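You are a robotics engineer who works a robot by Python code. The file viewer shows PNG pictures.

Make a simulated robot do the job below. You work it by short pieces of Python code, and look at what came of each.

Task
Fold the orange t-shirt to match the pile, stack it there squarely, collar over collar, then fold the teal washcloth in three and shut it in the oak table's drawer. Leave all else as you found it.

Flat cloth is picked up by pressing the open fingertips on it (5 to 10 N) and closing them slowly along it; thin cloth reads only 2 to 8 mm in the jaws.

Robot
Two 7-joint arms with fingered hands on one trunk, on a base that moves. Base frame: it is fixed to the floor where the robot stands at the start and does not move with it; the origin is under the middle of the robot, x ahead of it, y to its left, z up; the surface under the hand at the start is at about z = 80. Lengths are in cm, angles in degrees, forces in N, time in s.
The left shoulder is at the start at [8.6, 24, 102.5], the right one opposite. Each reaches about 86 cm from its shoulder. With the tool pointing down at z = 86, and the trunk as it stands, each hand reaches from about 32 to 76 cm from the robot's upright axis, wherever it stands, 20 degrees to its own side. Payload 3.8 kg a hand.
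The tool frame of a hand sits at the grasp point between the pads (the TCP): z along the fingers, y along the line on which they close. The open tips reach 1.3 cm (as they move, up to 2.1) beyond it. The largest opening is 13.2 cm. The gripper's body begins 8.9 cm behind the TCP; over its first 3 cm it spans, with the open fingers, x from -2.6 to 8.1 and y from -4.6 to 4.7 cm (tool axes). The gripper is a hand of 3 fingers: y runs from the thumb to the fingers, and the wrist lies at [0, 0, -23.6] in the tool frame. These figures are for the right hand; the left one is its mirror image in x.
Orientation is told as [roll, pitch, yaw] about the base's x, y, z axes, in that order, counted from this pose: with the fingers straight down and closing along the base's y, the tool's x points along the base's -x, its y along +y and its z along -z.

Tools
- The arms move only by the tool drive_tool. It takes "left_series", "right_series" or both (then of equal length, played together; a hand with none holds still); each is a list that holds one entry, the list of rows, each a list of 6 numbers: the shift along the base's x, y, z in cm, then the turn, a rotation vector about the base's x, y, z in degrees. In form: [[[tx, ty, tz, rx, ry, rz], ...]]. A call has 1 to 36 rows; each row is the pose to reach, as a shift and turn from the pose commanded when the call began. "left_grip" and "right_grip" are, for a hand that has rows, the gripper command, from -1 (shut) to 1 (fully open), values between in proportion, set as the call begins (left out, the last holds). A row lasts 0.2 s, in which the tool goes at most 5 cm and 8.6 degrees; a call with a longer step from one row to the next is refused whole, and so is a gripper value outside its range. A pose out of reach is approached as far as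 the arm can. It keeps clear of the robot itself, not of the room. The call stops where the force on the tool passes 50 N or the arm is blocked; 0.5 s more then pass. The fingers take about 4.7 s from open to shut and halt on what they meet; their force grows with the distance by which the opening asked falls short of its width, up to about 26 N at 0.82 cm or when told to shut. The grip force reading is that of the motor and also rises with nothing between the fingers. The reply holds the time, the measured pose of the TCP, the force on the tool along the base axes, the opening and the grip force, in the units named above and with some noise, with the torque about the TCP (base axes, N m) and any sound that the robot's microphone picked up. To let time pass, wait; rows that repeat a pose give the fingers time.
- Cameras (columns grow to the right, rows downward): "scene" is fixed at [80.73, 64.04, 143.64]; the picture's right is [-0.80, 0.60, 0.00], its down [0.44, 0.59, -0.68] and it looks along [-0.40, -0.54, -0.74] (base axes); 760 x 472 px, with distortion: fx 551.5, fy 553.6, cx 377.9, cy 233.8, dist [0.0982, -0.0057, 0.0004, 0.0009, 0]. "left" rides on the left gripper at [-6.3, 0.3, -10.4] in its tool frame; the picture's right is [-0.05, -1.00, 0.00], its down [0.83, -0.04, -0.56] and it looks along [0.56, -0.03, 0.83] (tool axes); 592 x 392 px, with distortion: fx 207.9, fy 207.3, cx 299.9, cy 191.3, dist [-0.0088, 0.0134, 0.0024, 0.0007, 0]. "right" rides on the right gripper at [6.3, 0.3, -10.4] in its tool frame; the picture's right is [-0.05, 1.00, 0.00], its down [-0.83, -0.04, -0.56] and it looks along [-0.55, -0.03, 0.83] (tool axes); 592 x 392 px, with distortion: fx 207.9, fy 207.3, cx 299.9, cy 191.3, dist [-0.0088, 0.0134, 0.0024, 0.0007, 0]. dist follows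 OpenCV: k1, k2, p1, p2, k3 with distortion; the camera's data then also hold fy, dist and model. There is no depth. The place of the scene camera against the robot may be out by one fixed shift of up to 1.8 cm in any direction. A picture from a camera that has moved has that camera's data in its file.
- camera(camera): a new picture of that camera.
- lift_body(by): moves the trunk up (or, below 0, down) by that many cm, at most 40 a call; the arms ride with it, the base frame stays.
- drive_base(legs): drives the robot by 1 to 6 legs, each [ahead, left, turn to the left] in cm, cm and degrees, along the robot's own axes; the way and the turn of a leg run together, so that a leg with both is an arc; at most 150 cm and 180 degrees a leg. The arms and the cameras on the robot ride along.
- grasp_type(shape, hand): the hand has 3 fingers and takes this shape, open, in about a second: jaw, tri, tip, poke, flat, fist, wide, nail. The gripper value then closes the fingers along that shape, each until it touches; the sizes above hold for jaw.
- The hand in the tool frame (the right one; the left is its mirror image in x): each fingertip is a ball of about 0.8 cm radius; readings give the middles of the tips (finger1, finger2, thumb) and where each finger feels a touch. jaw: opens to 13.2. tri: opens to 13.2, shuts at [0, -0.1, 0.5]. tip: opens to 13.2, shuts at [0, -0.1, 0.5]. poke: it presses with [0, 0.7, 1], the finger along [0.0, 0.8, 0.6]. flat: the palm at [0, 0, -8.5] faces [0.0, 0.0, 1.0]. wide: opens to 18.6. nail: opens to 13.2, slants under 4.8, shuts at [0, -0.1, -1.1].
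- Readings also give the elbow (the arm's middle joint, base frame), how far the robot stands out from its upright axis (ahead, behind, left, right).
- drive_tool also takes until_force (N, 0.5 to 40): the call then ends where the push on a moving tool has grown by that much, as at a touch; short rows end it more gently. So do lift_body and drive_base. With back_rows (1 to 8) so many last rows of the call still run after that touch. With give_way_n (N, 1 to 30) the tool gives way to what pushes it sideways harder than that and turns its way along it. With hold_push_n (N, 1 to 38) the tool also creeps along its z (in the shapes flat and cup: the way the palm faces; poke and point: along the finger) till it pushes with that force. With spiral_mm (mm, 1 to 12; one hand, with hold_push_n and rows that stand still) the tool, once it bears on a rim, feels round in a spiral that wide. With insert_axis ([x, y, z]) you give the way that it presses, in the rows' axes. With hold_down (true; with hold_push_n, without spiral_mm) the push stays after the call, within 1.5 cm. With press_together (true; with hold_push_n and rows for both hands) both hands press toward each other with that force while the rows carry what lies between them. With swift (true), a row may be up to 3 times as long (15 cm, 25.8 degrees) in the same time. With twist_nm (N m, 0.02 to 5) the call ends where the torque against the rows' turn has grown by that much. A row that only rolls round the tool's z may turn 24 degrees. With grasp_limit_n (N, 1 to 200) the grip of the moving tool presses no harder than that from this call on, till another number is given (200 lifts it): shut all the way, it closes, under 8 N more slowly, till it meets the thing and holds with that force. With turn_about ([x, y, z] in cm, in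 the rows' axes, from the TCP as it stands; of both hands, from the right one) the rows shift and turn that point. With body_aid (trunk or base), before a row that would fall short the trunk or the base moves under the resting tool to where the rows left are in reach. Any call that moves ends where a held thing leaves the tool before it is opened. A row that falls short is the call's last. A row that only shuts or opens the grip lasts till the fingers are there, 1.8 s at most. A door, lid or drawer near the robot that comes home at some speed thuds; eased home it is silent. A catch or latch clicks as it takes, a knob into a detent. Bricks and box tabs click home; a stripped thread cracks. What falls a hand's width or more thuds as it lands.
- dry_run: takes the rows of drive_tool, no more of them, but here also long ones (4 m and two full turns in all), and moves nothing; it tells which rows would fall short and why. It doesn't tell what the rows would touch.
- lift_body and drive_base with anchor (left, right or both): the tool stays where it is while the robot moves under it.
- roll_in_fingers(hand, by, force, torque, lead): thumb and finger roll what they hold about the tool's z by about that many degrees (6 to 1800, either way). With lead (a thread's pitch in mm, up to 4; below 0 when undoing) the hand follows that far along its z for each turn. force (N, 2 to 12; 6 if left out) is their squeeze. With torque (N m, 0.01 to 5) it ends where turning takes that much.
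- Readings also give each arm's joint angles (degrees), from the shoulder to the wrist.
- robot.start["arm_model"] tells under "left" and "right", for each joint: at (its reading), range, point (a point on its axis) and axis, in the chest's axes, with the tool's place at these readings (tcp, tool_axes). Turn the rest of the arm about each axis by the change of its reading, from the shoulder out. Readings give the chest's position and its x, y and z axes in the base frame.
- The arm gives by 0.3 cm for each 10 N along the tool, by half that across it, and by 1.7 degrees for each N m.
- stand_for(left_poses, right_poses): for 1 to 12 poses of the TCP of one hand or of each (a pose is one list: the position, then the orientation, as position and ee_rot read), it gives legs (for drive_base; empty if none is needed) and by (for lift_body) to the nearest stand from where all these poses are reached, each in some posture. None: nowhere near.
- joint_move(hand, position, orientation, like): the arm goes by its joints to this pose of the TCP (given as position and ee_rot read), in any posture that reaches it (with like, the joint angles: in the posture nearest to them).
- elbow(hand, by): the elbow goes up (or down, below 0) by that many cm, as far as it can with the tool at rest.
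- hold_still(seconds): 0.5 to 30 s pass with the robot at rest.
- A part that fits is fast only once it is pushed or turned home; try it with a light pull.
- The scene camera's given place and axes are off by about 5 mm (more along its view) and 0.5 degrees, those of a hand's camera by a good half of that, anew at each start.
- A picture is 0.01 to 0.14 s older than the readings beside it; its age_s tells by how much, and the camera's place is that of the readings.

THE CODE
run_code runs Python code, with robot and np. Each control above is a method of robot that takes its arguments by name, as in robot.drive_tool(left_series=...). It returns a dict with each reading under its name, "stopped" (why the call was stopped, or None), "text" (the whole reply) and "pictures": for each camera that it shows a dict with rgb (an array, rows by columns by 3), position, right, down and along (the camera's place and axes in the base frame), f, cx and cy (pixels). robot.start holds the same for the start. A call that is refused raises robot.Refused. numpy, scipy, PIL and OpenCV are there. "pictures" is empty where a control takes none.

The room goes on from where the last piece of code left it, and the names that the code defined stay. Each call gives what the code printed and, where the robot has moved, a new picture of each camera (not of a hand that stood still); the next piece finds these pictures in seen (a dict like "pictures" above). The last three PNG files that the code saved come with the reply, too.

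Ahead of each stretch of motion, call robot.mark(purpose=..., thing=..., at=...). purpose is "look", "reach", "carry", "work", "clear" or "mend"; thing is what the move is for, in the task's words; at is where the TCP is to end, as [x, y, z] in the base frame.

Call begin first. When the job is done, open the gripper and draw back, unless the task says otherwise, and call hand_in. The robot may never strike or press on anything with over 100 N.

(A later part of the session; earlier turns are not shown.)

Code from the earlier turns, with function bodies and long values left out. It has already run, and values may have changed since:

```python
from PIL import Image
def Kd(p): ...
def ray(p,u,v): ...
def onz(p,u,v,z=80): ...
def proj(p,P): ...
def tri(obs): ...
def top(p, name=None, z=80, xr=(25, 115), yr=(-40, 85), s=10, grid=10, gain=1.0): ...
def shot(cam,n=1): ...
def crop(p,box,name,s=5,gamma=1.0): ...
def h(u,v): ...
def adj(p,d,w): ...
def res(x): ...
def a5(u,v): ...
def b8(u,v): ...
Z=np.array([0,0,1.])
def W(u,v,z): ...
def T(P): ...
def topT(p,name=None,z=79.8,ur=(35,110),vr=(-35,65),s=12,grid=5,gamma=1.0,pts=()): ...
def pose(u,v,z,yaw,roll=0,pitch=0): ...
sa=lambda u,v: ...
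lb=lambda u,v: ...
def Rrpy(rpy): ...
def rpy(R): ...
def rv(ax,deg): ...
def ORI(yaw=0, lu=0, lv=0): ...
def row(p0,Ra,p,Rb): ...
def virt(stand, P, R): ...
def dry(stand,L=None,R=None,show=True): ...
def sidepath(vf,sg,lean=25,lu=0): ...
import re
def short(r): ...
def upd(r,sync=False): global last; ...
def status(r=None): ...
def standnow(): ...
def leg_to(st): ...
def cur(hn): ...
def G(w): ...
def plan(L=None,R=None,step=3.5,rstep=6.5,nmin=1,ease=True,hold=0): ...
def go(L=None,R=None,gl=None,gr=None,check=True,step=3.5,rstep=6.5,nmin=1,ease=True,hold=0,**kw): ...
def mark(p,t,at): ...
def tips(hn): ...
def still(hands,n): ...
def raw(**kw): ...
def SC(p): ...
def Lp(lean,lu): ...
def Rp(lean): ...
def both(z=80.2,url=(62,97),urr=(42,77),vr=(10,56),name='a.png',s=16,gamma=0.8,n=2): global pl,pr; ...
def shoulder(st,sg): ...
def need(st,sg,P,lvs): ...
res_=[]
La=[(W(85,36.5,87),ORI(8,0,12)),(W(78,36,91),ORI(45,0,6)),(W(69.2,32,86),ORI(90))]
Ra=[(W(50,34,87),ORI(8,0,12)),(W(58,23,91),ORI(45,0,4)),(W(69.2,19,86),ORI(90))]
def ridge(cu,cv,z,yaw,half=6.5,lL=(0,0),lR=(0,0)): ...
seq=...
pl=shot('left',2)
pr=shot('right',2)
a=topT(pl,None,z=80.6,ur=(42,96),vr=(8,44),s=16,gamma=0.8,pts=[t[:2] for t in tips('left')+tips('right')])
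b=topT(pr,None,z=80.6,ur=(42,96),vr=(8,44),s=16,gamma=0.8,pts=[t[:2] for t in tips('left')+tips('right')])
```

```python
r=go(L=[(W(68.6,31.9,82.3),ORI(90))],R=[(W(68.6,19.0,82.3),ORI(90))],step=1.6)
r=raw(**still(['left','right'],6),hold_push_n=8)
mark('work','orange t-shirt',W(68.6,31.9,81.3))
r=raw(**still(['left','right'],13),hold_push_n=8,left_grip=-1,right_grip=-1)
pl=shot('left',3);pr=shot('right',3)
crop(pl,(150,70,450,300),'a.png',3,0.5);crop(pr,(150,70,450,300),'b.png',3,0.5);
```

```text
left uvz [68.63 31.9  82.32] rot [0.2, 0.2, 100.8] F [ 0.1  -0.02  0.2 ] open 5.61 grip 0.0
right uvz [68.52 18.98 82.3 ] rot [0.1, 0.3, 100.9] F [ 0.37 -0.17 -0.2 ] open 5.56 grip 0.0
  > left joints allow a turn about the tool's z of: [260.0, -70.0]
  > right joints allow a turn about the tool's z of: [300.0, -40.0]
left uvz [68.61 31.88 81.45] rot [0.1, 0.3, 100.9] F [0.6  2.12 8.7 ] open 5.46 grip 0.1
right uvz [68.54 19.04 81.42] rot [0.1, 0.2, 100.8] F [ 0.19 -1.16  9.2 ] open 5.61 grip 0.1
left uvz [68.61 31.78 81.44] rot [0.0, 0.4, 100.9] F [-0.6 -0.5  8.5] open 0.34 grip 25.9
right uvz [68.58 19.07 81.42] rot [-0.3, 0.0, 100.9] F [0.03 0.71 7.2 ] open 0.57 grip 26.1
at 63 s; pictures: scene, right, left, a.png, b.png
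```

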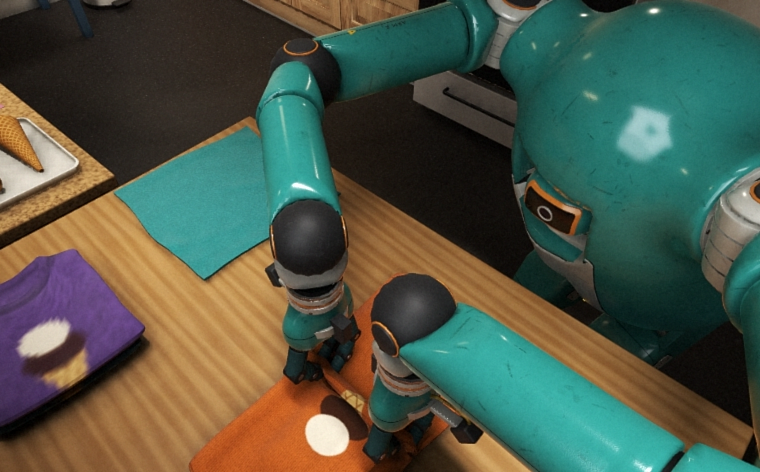

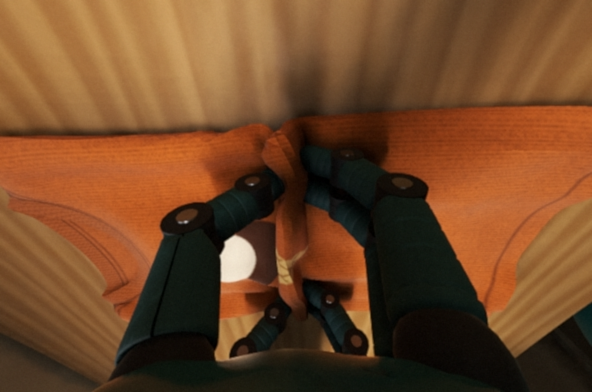

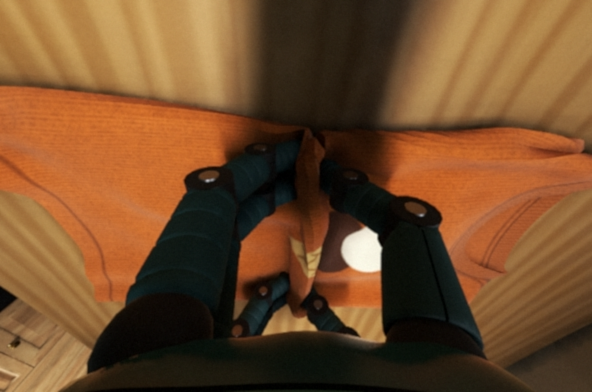

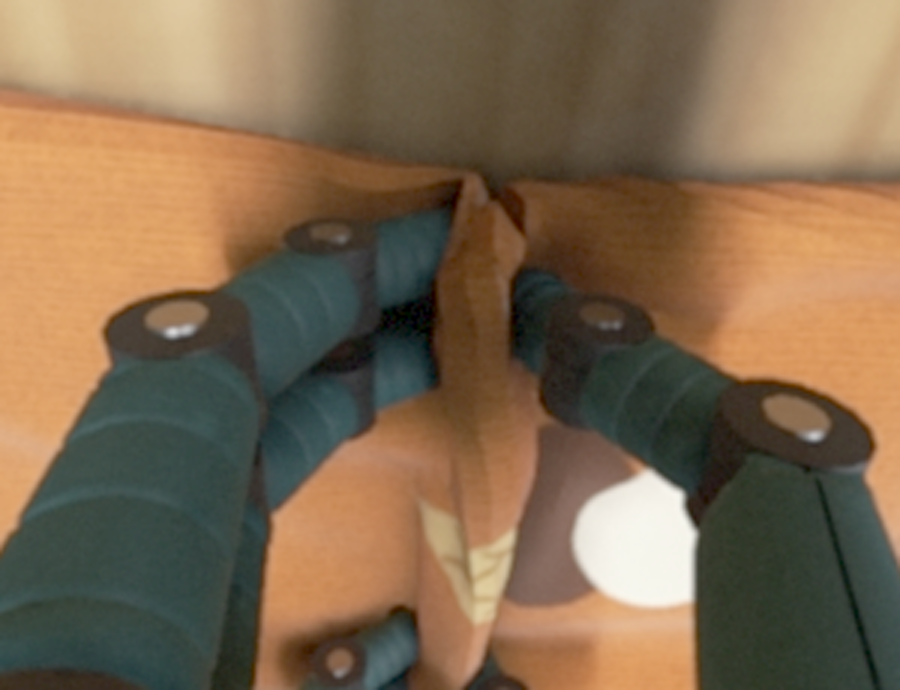

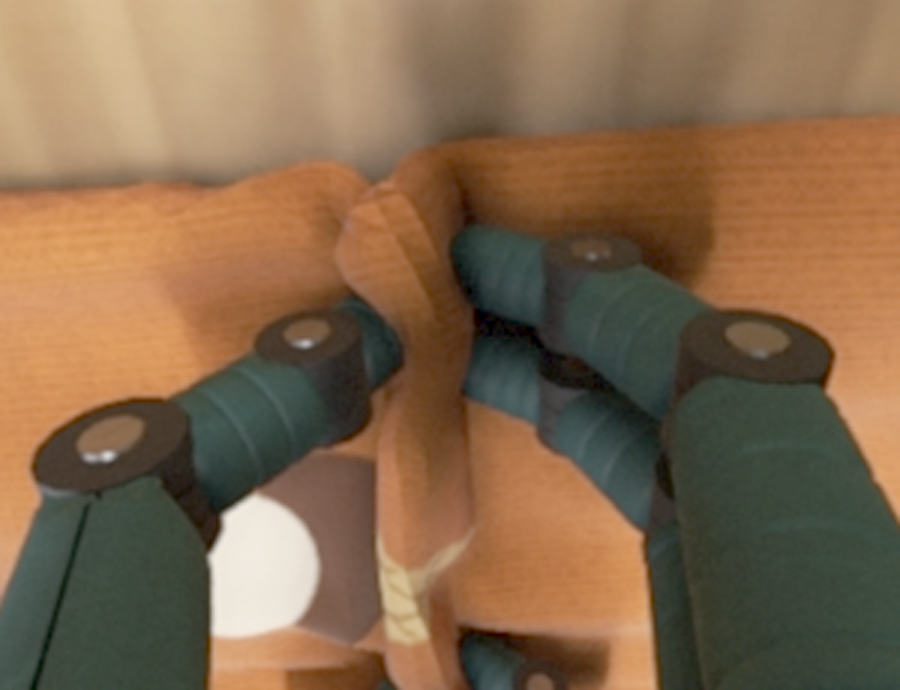

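```python
def liftpath(um,lean):
    k=(68.6-um)/16.6
    pts=[(68.6-1.4*k,84,0),(68.6-6.6*k,86.2,.5),(68.6-12.6*k,88.6,1),(um+0.3,92,.8),(um,97,.3),(um,103,0)]
    L=[(W(u,31.8,z),ORI(90,-lean*f)) for u,z,f in pts];R=[(W(u,19.0,z),ORI(90,-lean*f)) for u,z,f in pts]
    return L,R
for um in(50,52,54,56,58):
    for lean in(0,10):
        print(um,lean,short(robot.dry_run(**plan(*liftpath(um,lean),step=1.8))))
```

```text
50 0 OK
50 10 left: row 10, 11, 12, 13, 14, 15 (row 10: joint 4, 6 at its end (1 is at the shoulder); short by 0.6 cm and 0.0 degrees
52 0 OK
52 10 left: row 11, 12, 13 (row 11: joint 4, 6 at its end (1 is at the shoulder); short by 1.9 cm and 0.0 degrees
54 0 OK
54 10 OK
56 0 OK
56 10 OK
58 0 OK
58 10 OK
at 68 s; pictures: scene
```

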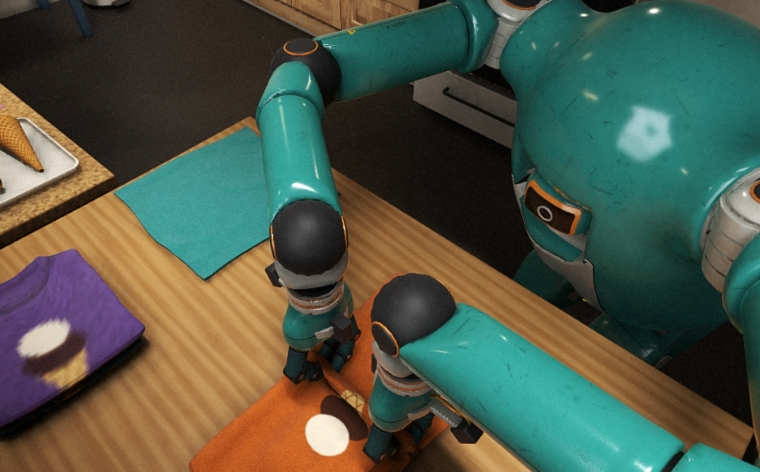

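```python
mark('work','orange t-shirt',W(53,31.8,103))
L,R=liftpath(53,5)
r=go(L[:4],R[:4],step=1.8)
pl=shot('left',2);pr=shot('right',2)
crop(pl,(120,40,520,330),'a.png',2.5,0.6);crop(pr,(80,40,480,330),'b.png',2.5,0.6);
```

```text
left uvz [53.33 31.89 91.63] rot [-3.8, -0.1, 100.9] F [ 0.28 -0.15 -0.1 ] open 0.32 grip 25.8
right uvz [53.31 18.97 91.55] rot [-3.7, 0.2, 100.6] F [ 0.12  0.08 -0.6 ] open 0.55 grip 26.2
  > left joints allow a turn about the tool's z of: [310.0, -50.0]
  > right joints allow a turn about the tool's z of: [290.0, -70.0]
at 72 s; pictures: scene, right, left, a.png, b.png
```

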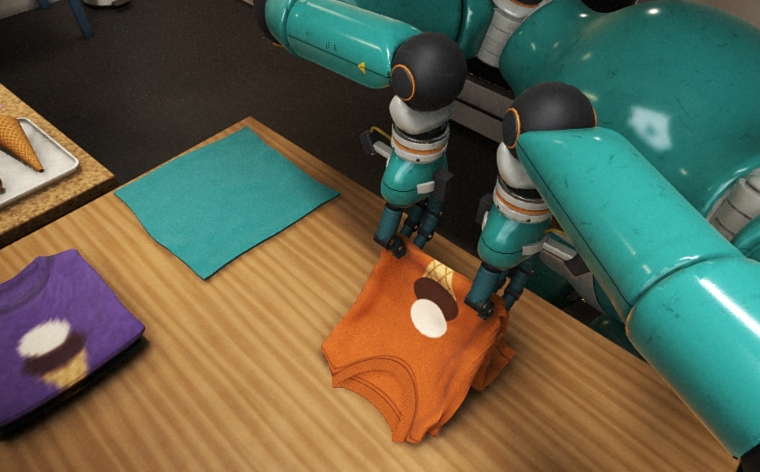

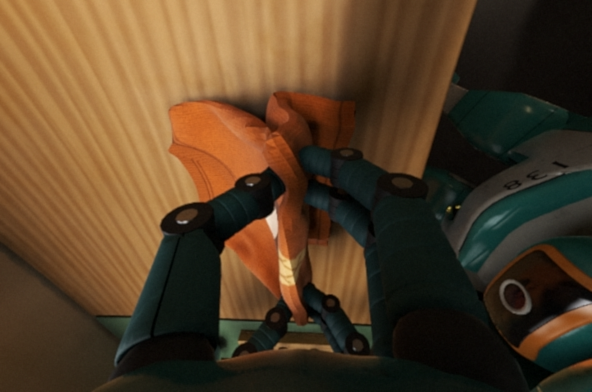

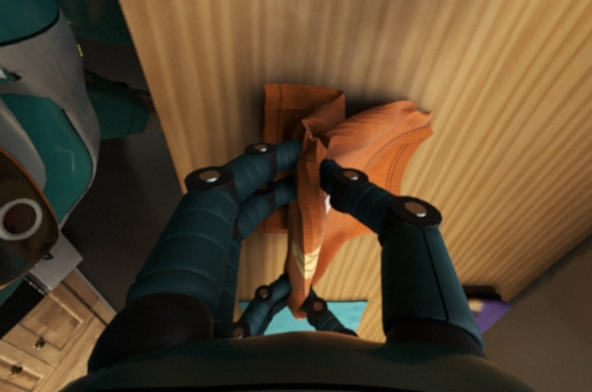

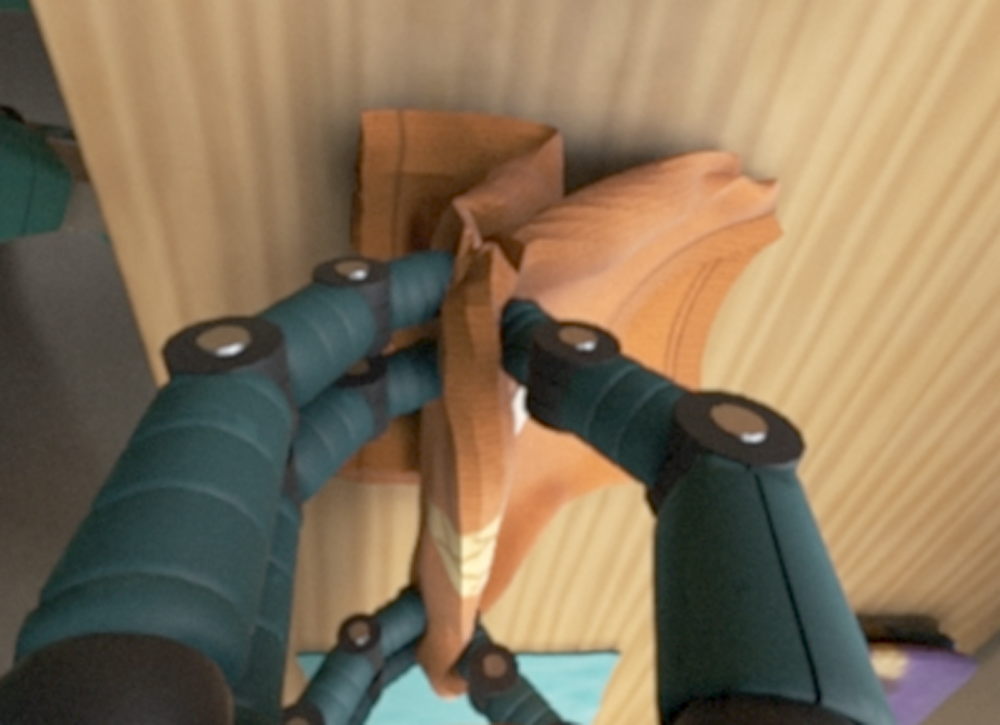

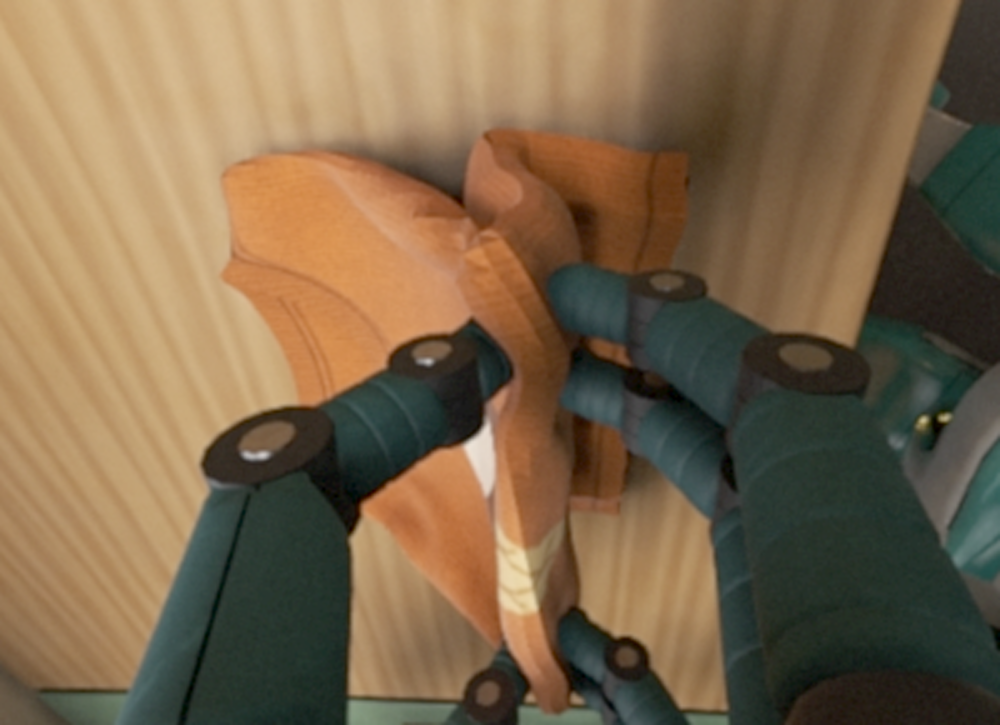

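```python
mark('carry','orange t-shirt',W(95.7,-2,85.5))
pts=[(53,97),(53.3,102.5),(55.5,106)]
r=go([(W(u,31.85,z),ORI(90)) for u,z in pts],[(W(u,19.0,z),ORI(90)) for u,z in pts],step=1.8)
ps=shot('scene',2)
crop(ps,(300,130,600,430),'a.png',3,0.7);
```

```text
left uvz [ 55.55  31.92 106.02] rot [-0.2, 0.0, 100.5] F [ 0.34 -0.37 -0.1 ] open 0.32 grip 25.9
right uvz [ 55.46  19.01 105.98] rot [-0.2, -0.2, 100.7] F [ 0.15  0.28 -0.6 ] open 0.55 grip 25.9
  > left joints allow a turn about the tool's z of: [290.0, -60.0]
  > right joints allow a turn about the tool's z of: [300.0, -60.0]
at 75 s; pictures: scene, right, left, a.png
```

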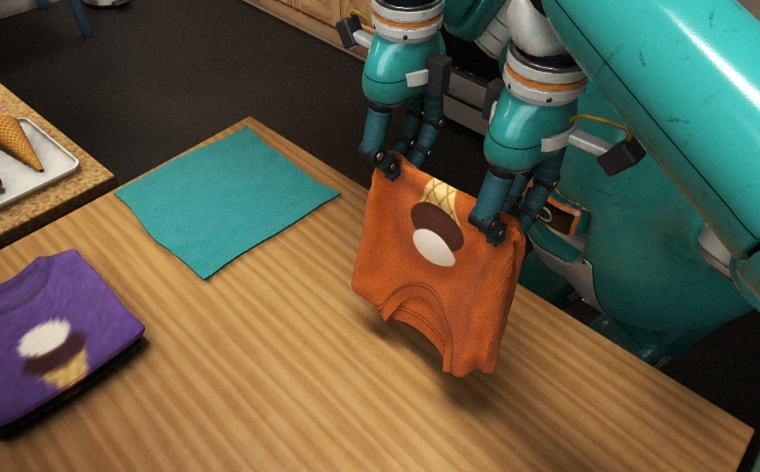

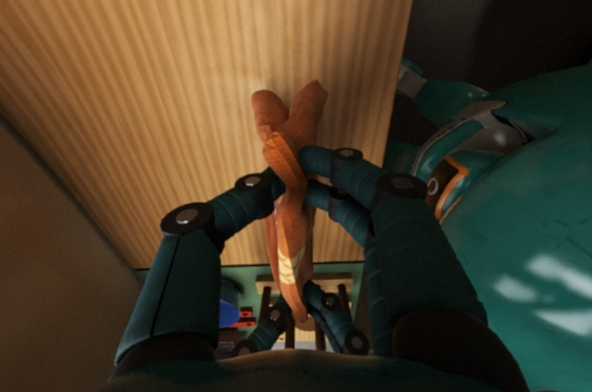

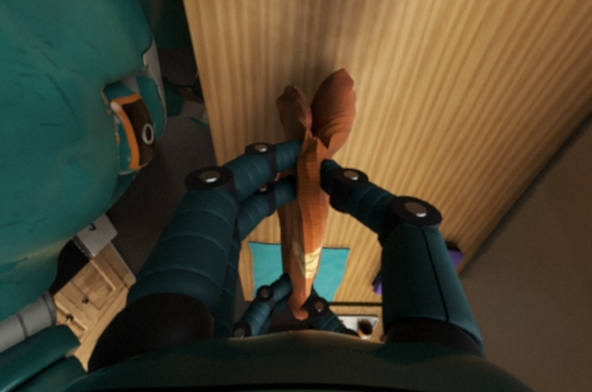

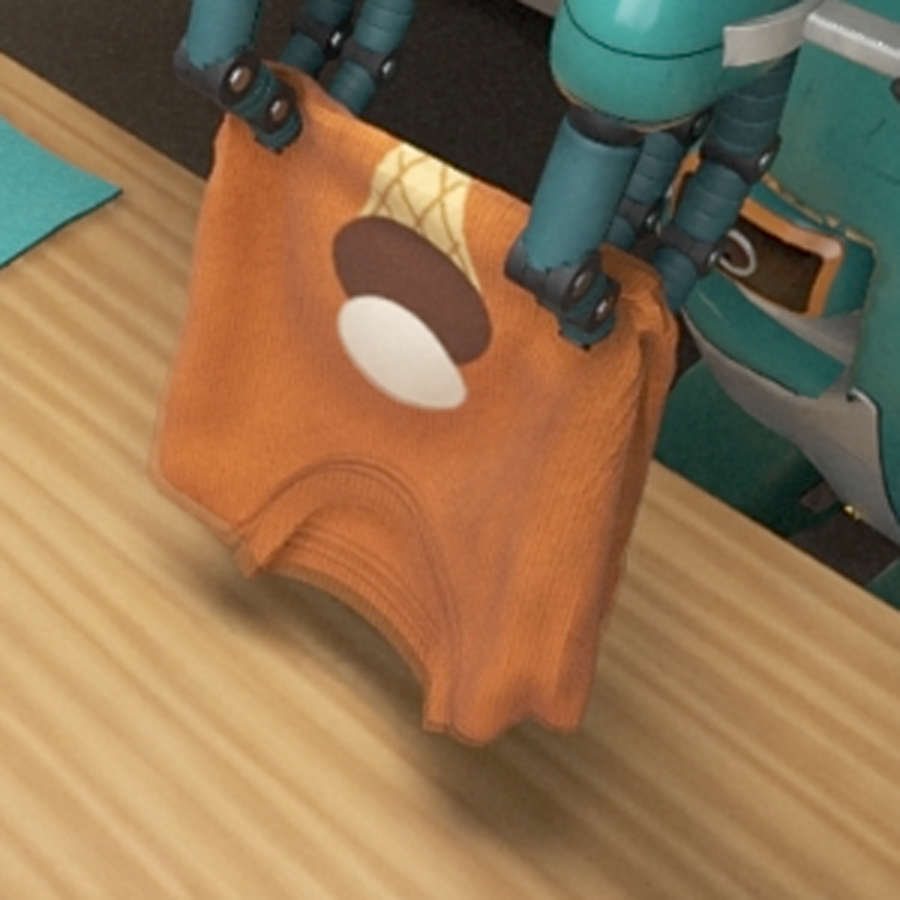

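```python
lg=leg_to((24.2,0,-19));print(lg)
r=upd(robot.drive_base(legs=[lg]),True);status(r);print(standnow());print([l for l in r['text'].split('\n') if not re.match(r'(left_|right_)',l)])
```

```text
[16.644731468610107, -29.82408574341718, 6.399999999999999]
left uvz [ 59.67   2.07 105.99] rot [-0.3, -0.1, 107.2] F [ 0.02 -0.41 -0.3 ] open 0.32 grip 26.2
right uvz [ 61.15 -10.73 105.97] rot [-0.2, -0.2, 107.4] F [ 0.25  0.26 -0.6 ] open 0.55 grip 25.7
[ 24.22   0.09 -18.4 ]
['time: 79.9', 'trunk travel left (down, up): [-33.6, 14.5]', 'robot x, y, heading: [23.78, 4.58, -7.7]', 'stands out: [46.0, 28.0, 49.0, 33.0]', 'chest position: [28.62, 3.59, 103.58]', 'chest axes: [[0.8563, -0.1203, -0.5022], [0.1396, 0.9902, 0.0008], [0.4972, -0.0708, 0.8647]]']
at 80 s; pictures: scene, right, left
```

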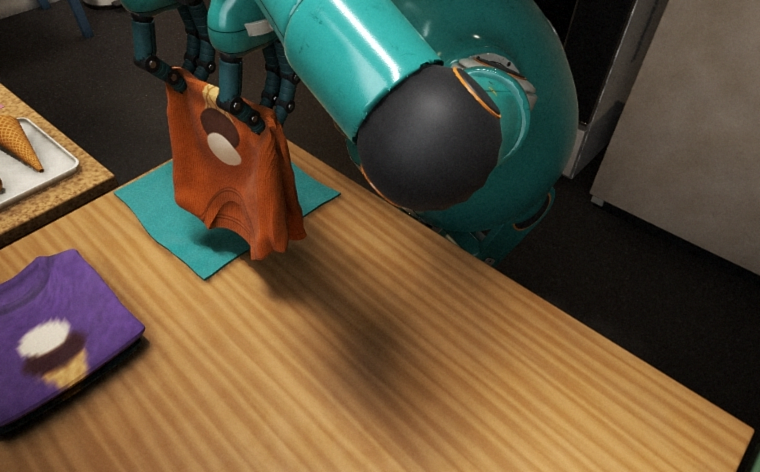

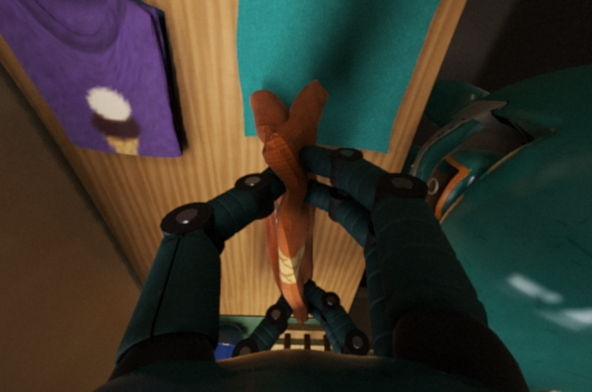

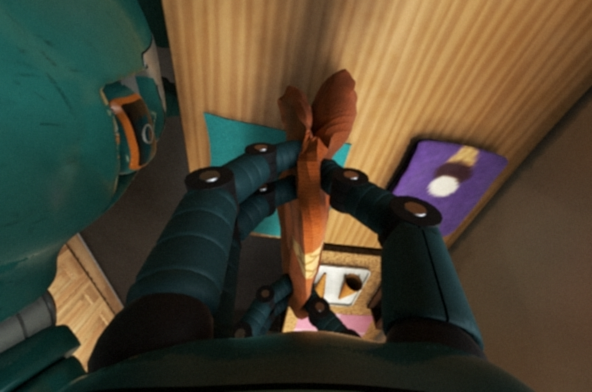

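```python
pl=shot('left',3);pr=shot('right',3)
i1=topT(pl,None,z=82.9,ur=(72,108),vr=(-28,6),s=18,gamma=0.7);i2=topT(pr,None,z=82.9,ur=(72,108),vr=(-28,6),s=18,gamma=0.7)
Image.fromarray(np.hstack([i1,i2])).save('a.png')
H=6.45
def rid(cu,cv,z,yaw,lL=(0,0),lR=(0,0)): return ridge(cu,cv,z,yaw,H,lL,lR)
for lu,lvL in[(-14,30),(-17,30),(-20,30),(-17,35),(-20,20)]:
    seq=[rid(65,-7,106,78,(0,2),(0,0)),rid(72,-12,106.3,55,(lu*.3,8),(lu*.2,-2)),rid(80,-18,106.5,28,(lu*.7,lvL*.6),(lu*.6,-5)),rid(86.5,-22,106.3,8,(lu-2,lvL*.9),(lu,-8)),rid(89.1,-23,105.5,-2,(lu-3,lvL),(lu,-8))]
    seq2=[rid(89.2,-20,102,-2,(lu,lvL),(lu,-5)),rid(89.5,-11,93.5,-2,(lu,25),(lu,2)),rid(89.8,-2,85.5,-2,(lu,18),(lu,10)),rid(89.8,1.5,86.5,-2,(lu,18),(lu,10))]
    print(lu,lvL,short(robot.dry_run(**plan([a for a,b in seq+seq2],[b for a,b in seq+seq2],step=4,rstep=7.5))))
```

```text
-14 30 OK
-17 30 OK
-20 30 OK
-17 35 OK
-20 20 OK
at 80 s; pictures: scene, a.png
```

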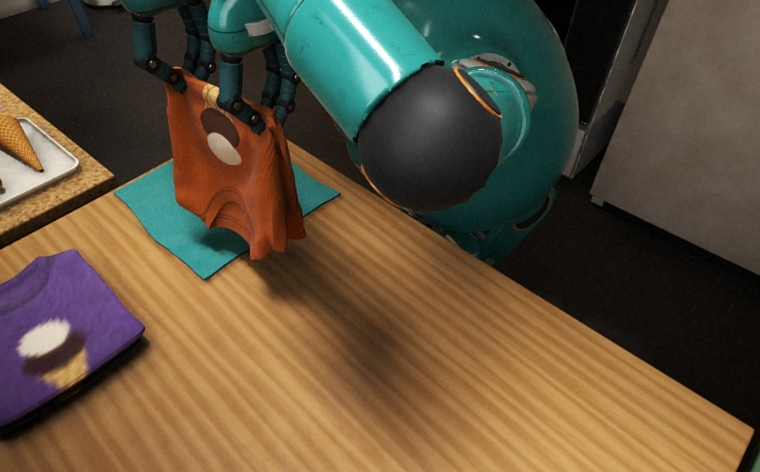

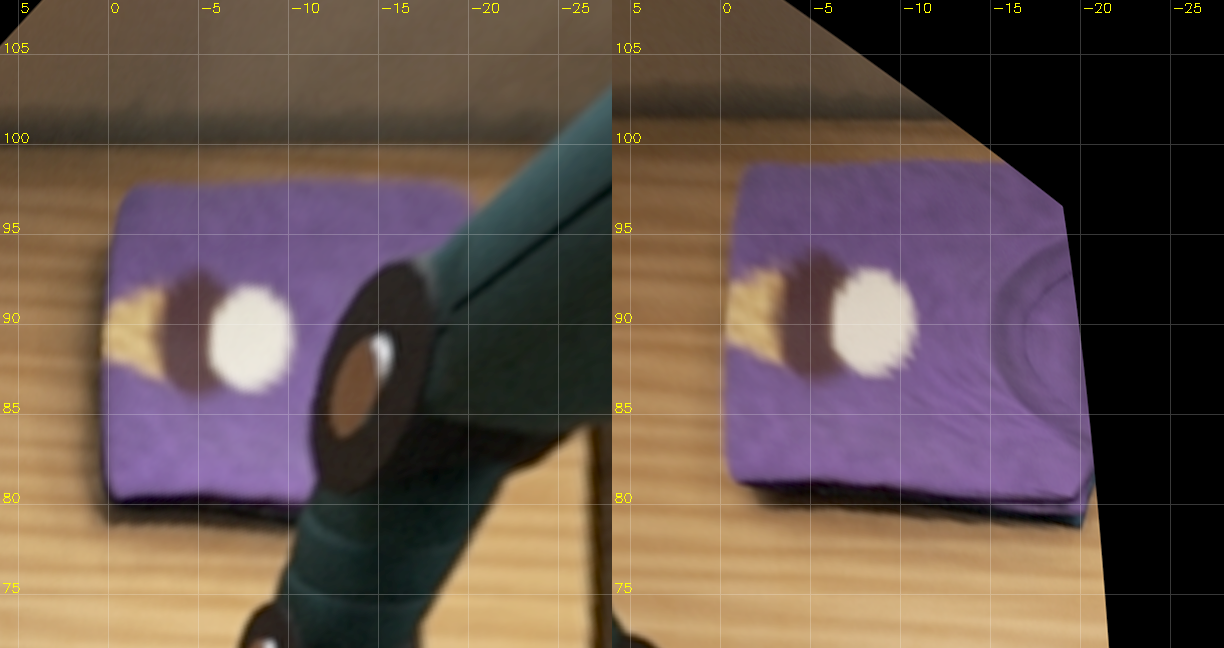

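```python
lu,lvL=-14,30
seq=[rid(65,-7,106.2,78,(0,2),(0,0)),rid(72,-12,106.5,55,(lu*.3,8),(lu*.2,-2)),rid(80,-18,106.6,28,(lu*.7,lvL*.6),(lu*.6,-5)),rid(86.5,-22,106.4,8,(lu-2,lvL*.9),(lu,-8)),rid(89.1,-23,105.7,-2,(lu-3,lvL),(lu,-8))]
r=go([a for a,b in seq],[b for a,b in seq],step=2.5,rstep=5.5)
ps=shot('scene',2);pl=shot('left',2);pr=shot('right',2)
```

```text
left uvz [ 95.53 -23.12 105.69] rot [-30.4, -17.4, 13.5] F [ 0.31  0.55 -0.4 ] open 0.27 grip 26.1
right uvz [ 82.64 -22.67 105.71] rot [8.4, -13.6, 7.8] F [ 0.65  0.18 -0.2 ] open 0.53 grip 25.5
  > left joints allow a turn about the tool's z of: [130.0, -210.0]
  > right joints allow a turn about the tool's z of: [250.0, -110.0]
at 87 s; pictures: scene, right, left
```

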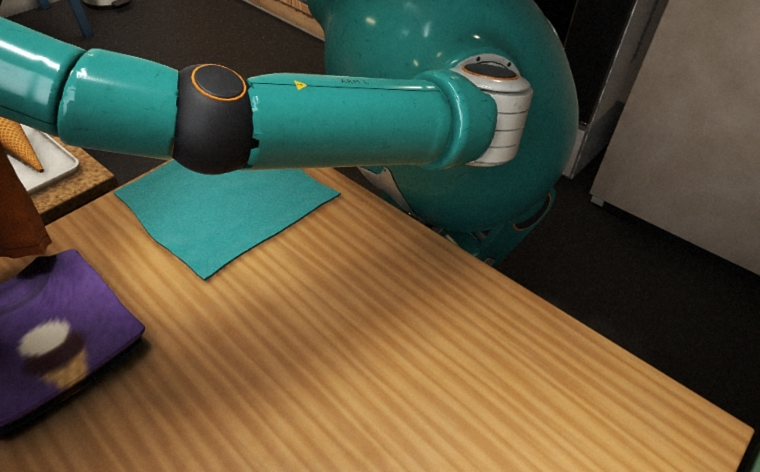

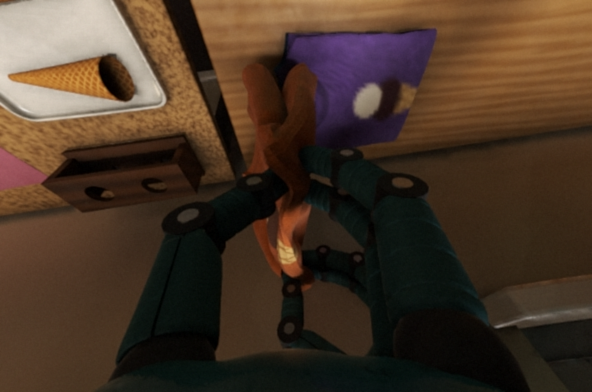

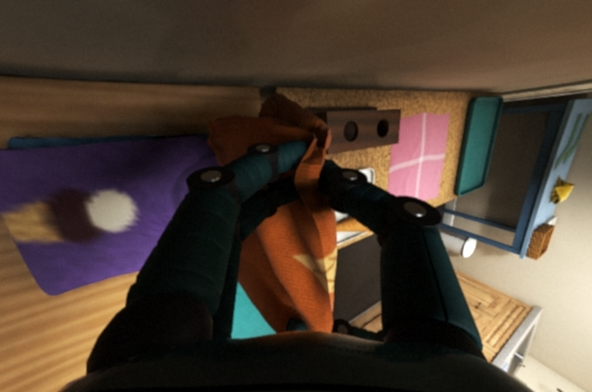

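```python
seq=[rid(89.1,-23.3,103.5,-2,(-16,30),(lu,-8)),rid(89.15,-21,101.5,-2,(-14,30),(lu,-6)),rid(89.3,-16,97,-2,(-11,27),(-12,-2)),rid(89.5,-11,92.6,-2,(-9,24),(-11,3))]
r=go([a for a,b in seq],[b for a,b in seq],step=1.5)
ps=shot('scene',2);pl=shot('left',3);pr=shot('right',3)
crop(pl,(60,40,480,340),'a.png',2.5,0.6);crop(pr,(120,20,520,320),'b.png',2.5,0.6);crop(ps,(0,150,220,450),'c.png',3,0.7);
```

```text
left uvz [ 95.94 -11.23  92.59] rot [-24.0, -9.2, 10.9] F [ 0.37  0.34 -0.2 ] open 0.29 grip 25.7
right uvz [ 83.09 -10.78  92.56] rot [-2.5, -11.0, 8.7] F [ 0.33  0.14 -0.6 ] open 0.53 grip 26.1
  > left joints allow a turn about the tool's z of: [130.0, -210.0]
  > right joints allow a turn about the tool's z of: [220.0, -130.0]
at 92 s; pictures: scene, right, left, a.png, b.png, c.png
```

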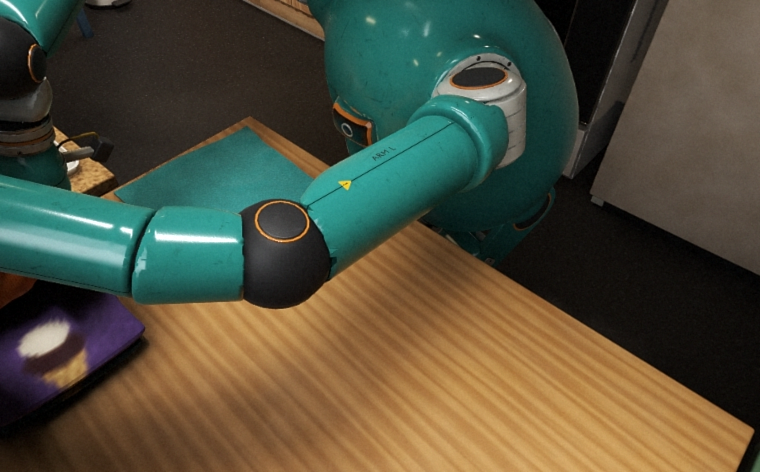

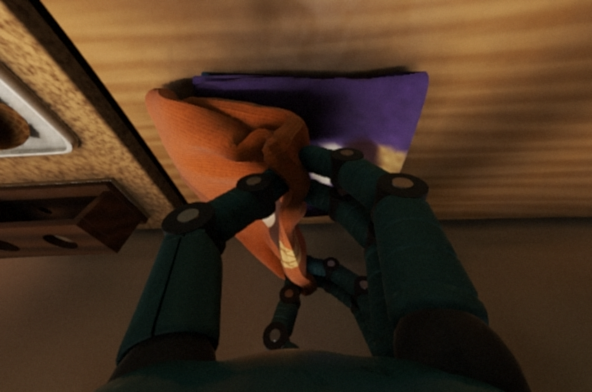

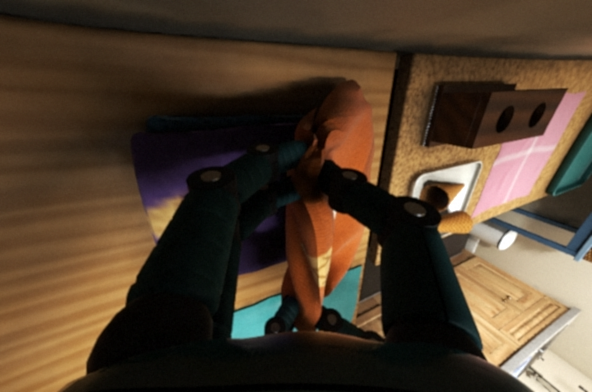

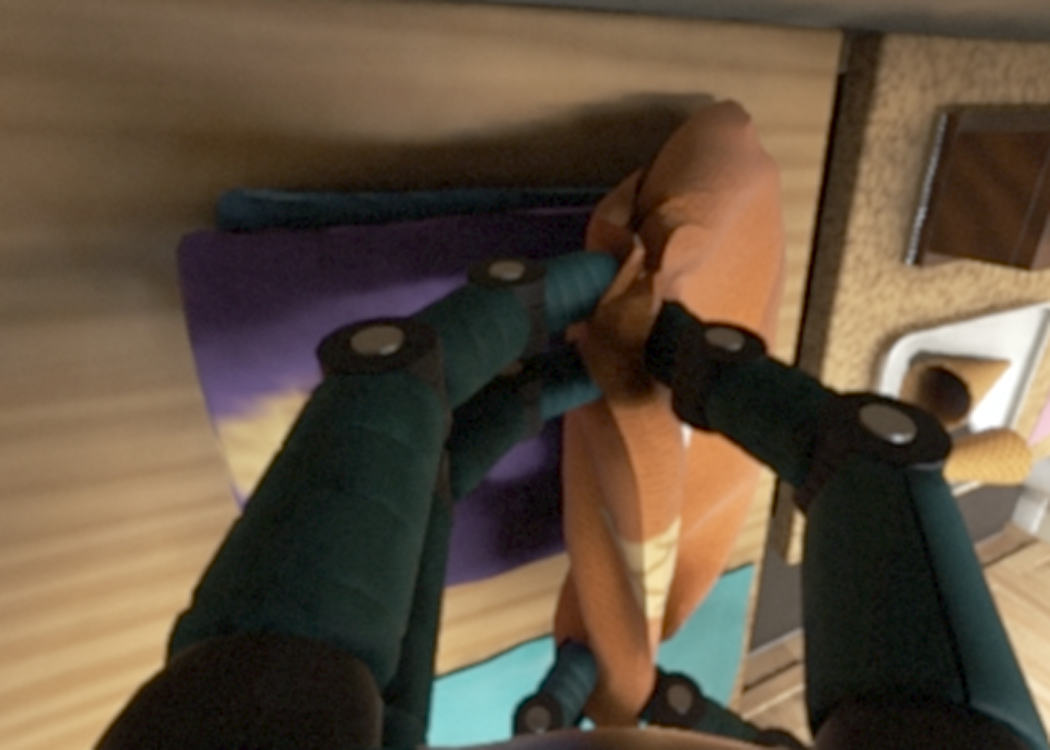

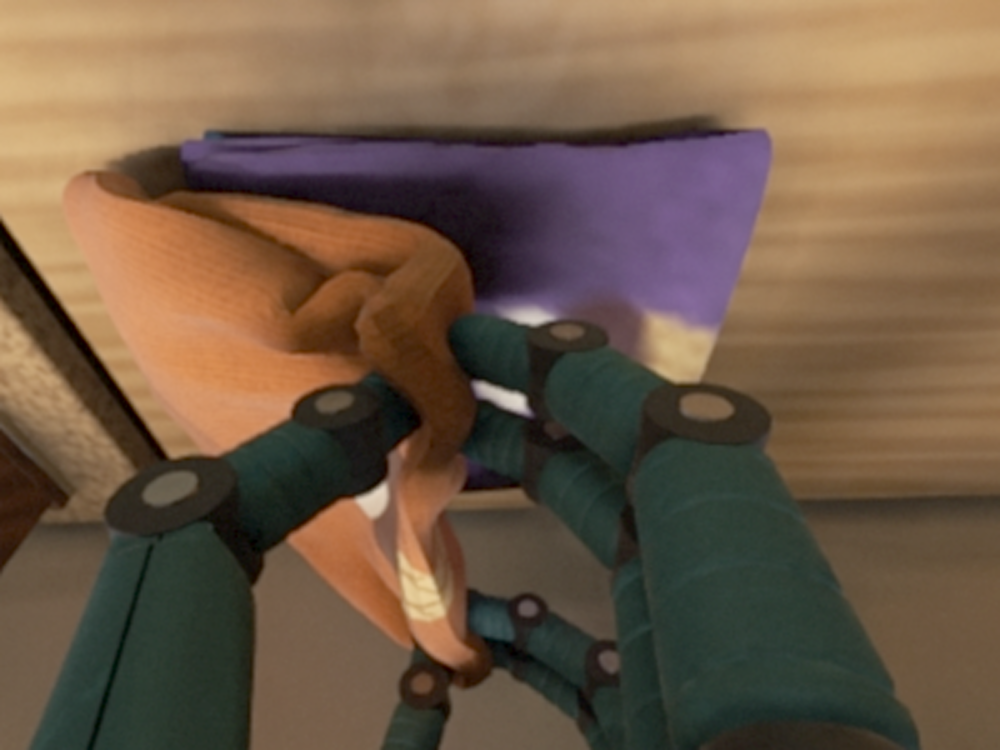

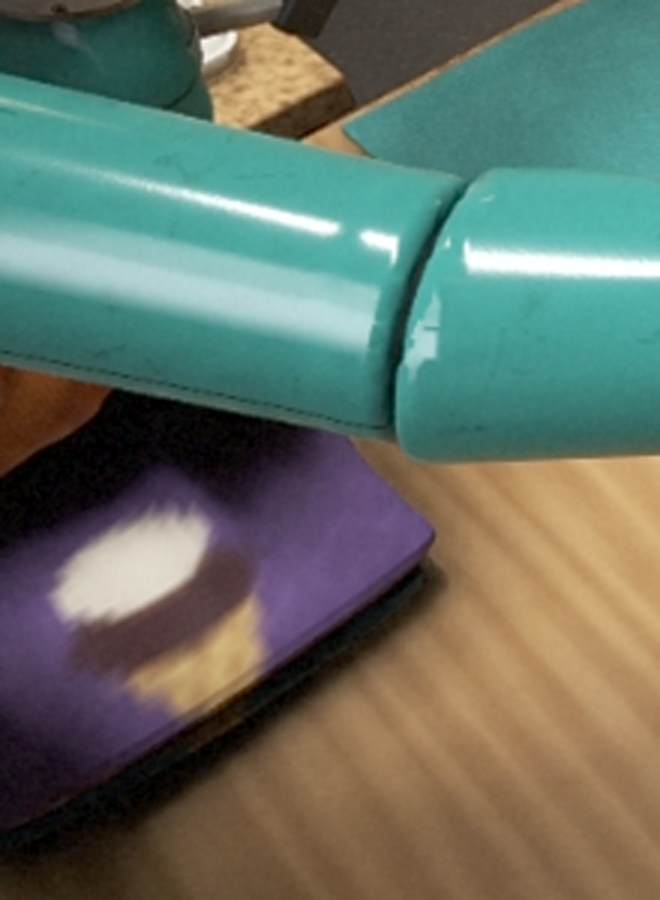

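```python
def pile2(z=84.3,name='a.png',s=18):
    i1=topT(pl,None,z=z,ur=(74,106),vr=(-30,6),s=s,gamma=0.6);i2=topT(pr,None,z=z,ur=(74,106),vr=(-30,6),s=s,gamma=0.6)
    Image.fromarray(np.hstack([i1,i2])).save(name)
pile2()
for z in(82,83,84,85):print(z,'far corner',T(onz(pl,350,80,z)),'near corner',T(onz(pr,150,90,z)),'purple near shoulder',T(onz(pr,194,77,z)),'purple far fold',T(onz(pl,133,135,z)))
```

```text
82 far corner [101.93 -21.87  82.  ] near corner [ 80.43 -24.78  82.  ] purple near shoulder [ 79.72 -20.21  82.  ] purple far fold [97.77 -1.33 82.  ]
83 far corner [101.87 -21.14  83.  ] near corner [ 80.16 -24.02  83.  ] purple near shoulder [ 79.47 -19.68  83.  ] purple far fold [97.91 -1.58 83.  ]
84 far corner [101.8  -20.41  84.  ] near corner [ 79.88 -23.25  84.  ] purple near shoulder [ 79.23 -19.15  84.  ] purple far fold [98.04 -1.83 84.  ]
85 far corner [101.74 -19.68  85.  ] near corner [ 79.6  -22.49  85.  ] purple near shoulder [ 78.99 -18.62  85.  ] purple far fold [98.18 -2.08 85.  ]
at 92 s; pictures: a.png
```

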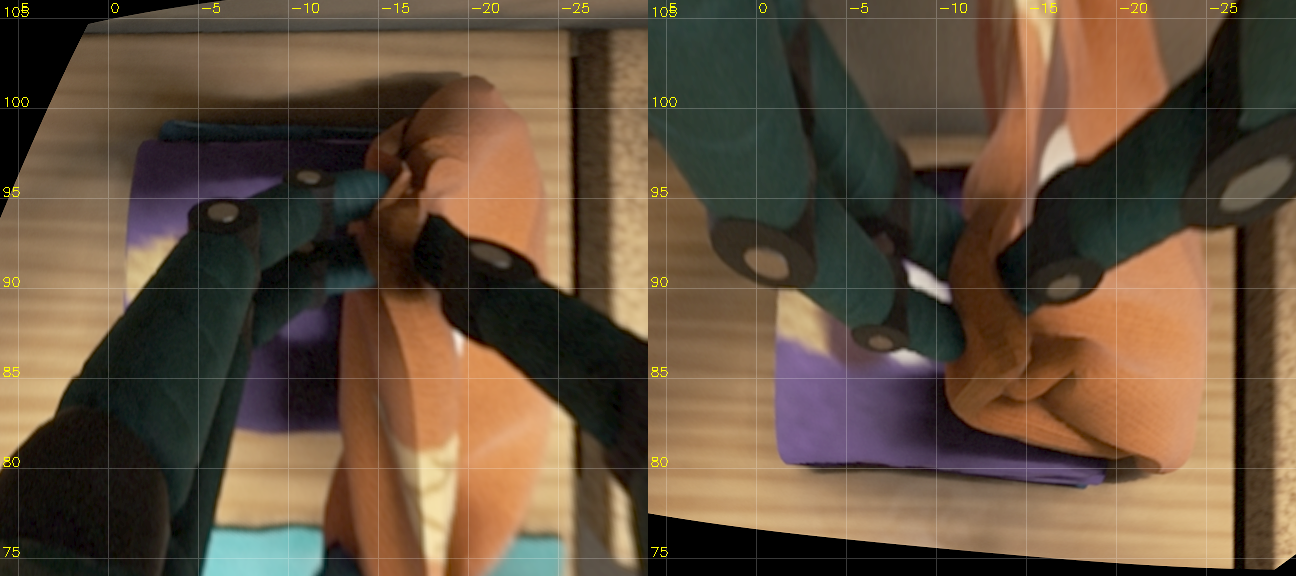

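```python
seq=[rid(89.2,-6.5,88.6,-2,(-8,22),(-11,7)),rid(89.2,-3.8,86.6,-2,(-8,20),(-12,10)),rid(89.2,-2.2,85.8,-2,(-8,20),(-13,12))]
r=go([a for a,b in seq],[b for a,b in seq],step=1.3)
pl=shot('left',3);pr=shot('right',3)
pile2()
crop(pl,(160,40,480,340),'b.png',3,0.6);crop(pr,(60,40,400,320),'c.png',3,0.6);
```

```text
left uvz [95.67 -2.48 85.94] rot [-20.0, -8.4, 9.9] F [ 0.05 -0.82  2.  ] open 0.29 grip 26.3
right uvz [82.74 -2.06 86.01] rot [-11.8, -13.6, 10.4] F [-0.18 -1.49  2.3 ] open 0.53 grip 25.5
  > left joints allow a turn about the tool's z of: [130.0, -210.0]
  > right joints allow a turn about the tool's z of: [210.0, -130.0]
at 96 s; pictures: scene, right, left, a.png, b.png, c.png
```

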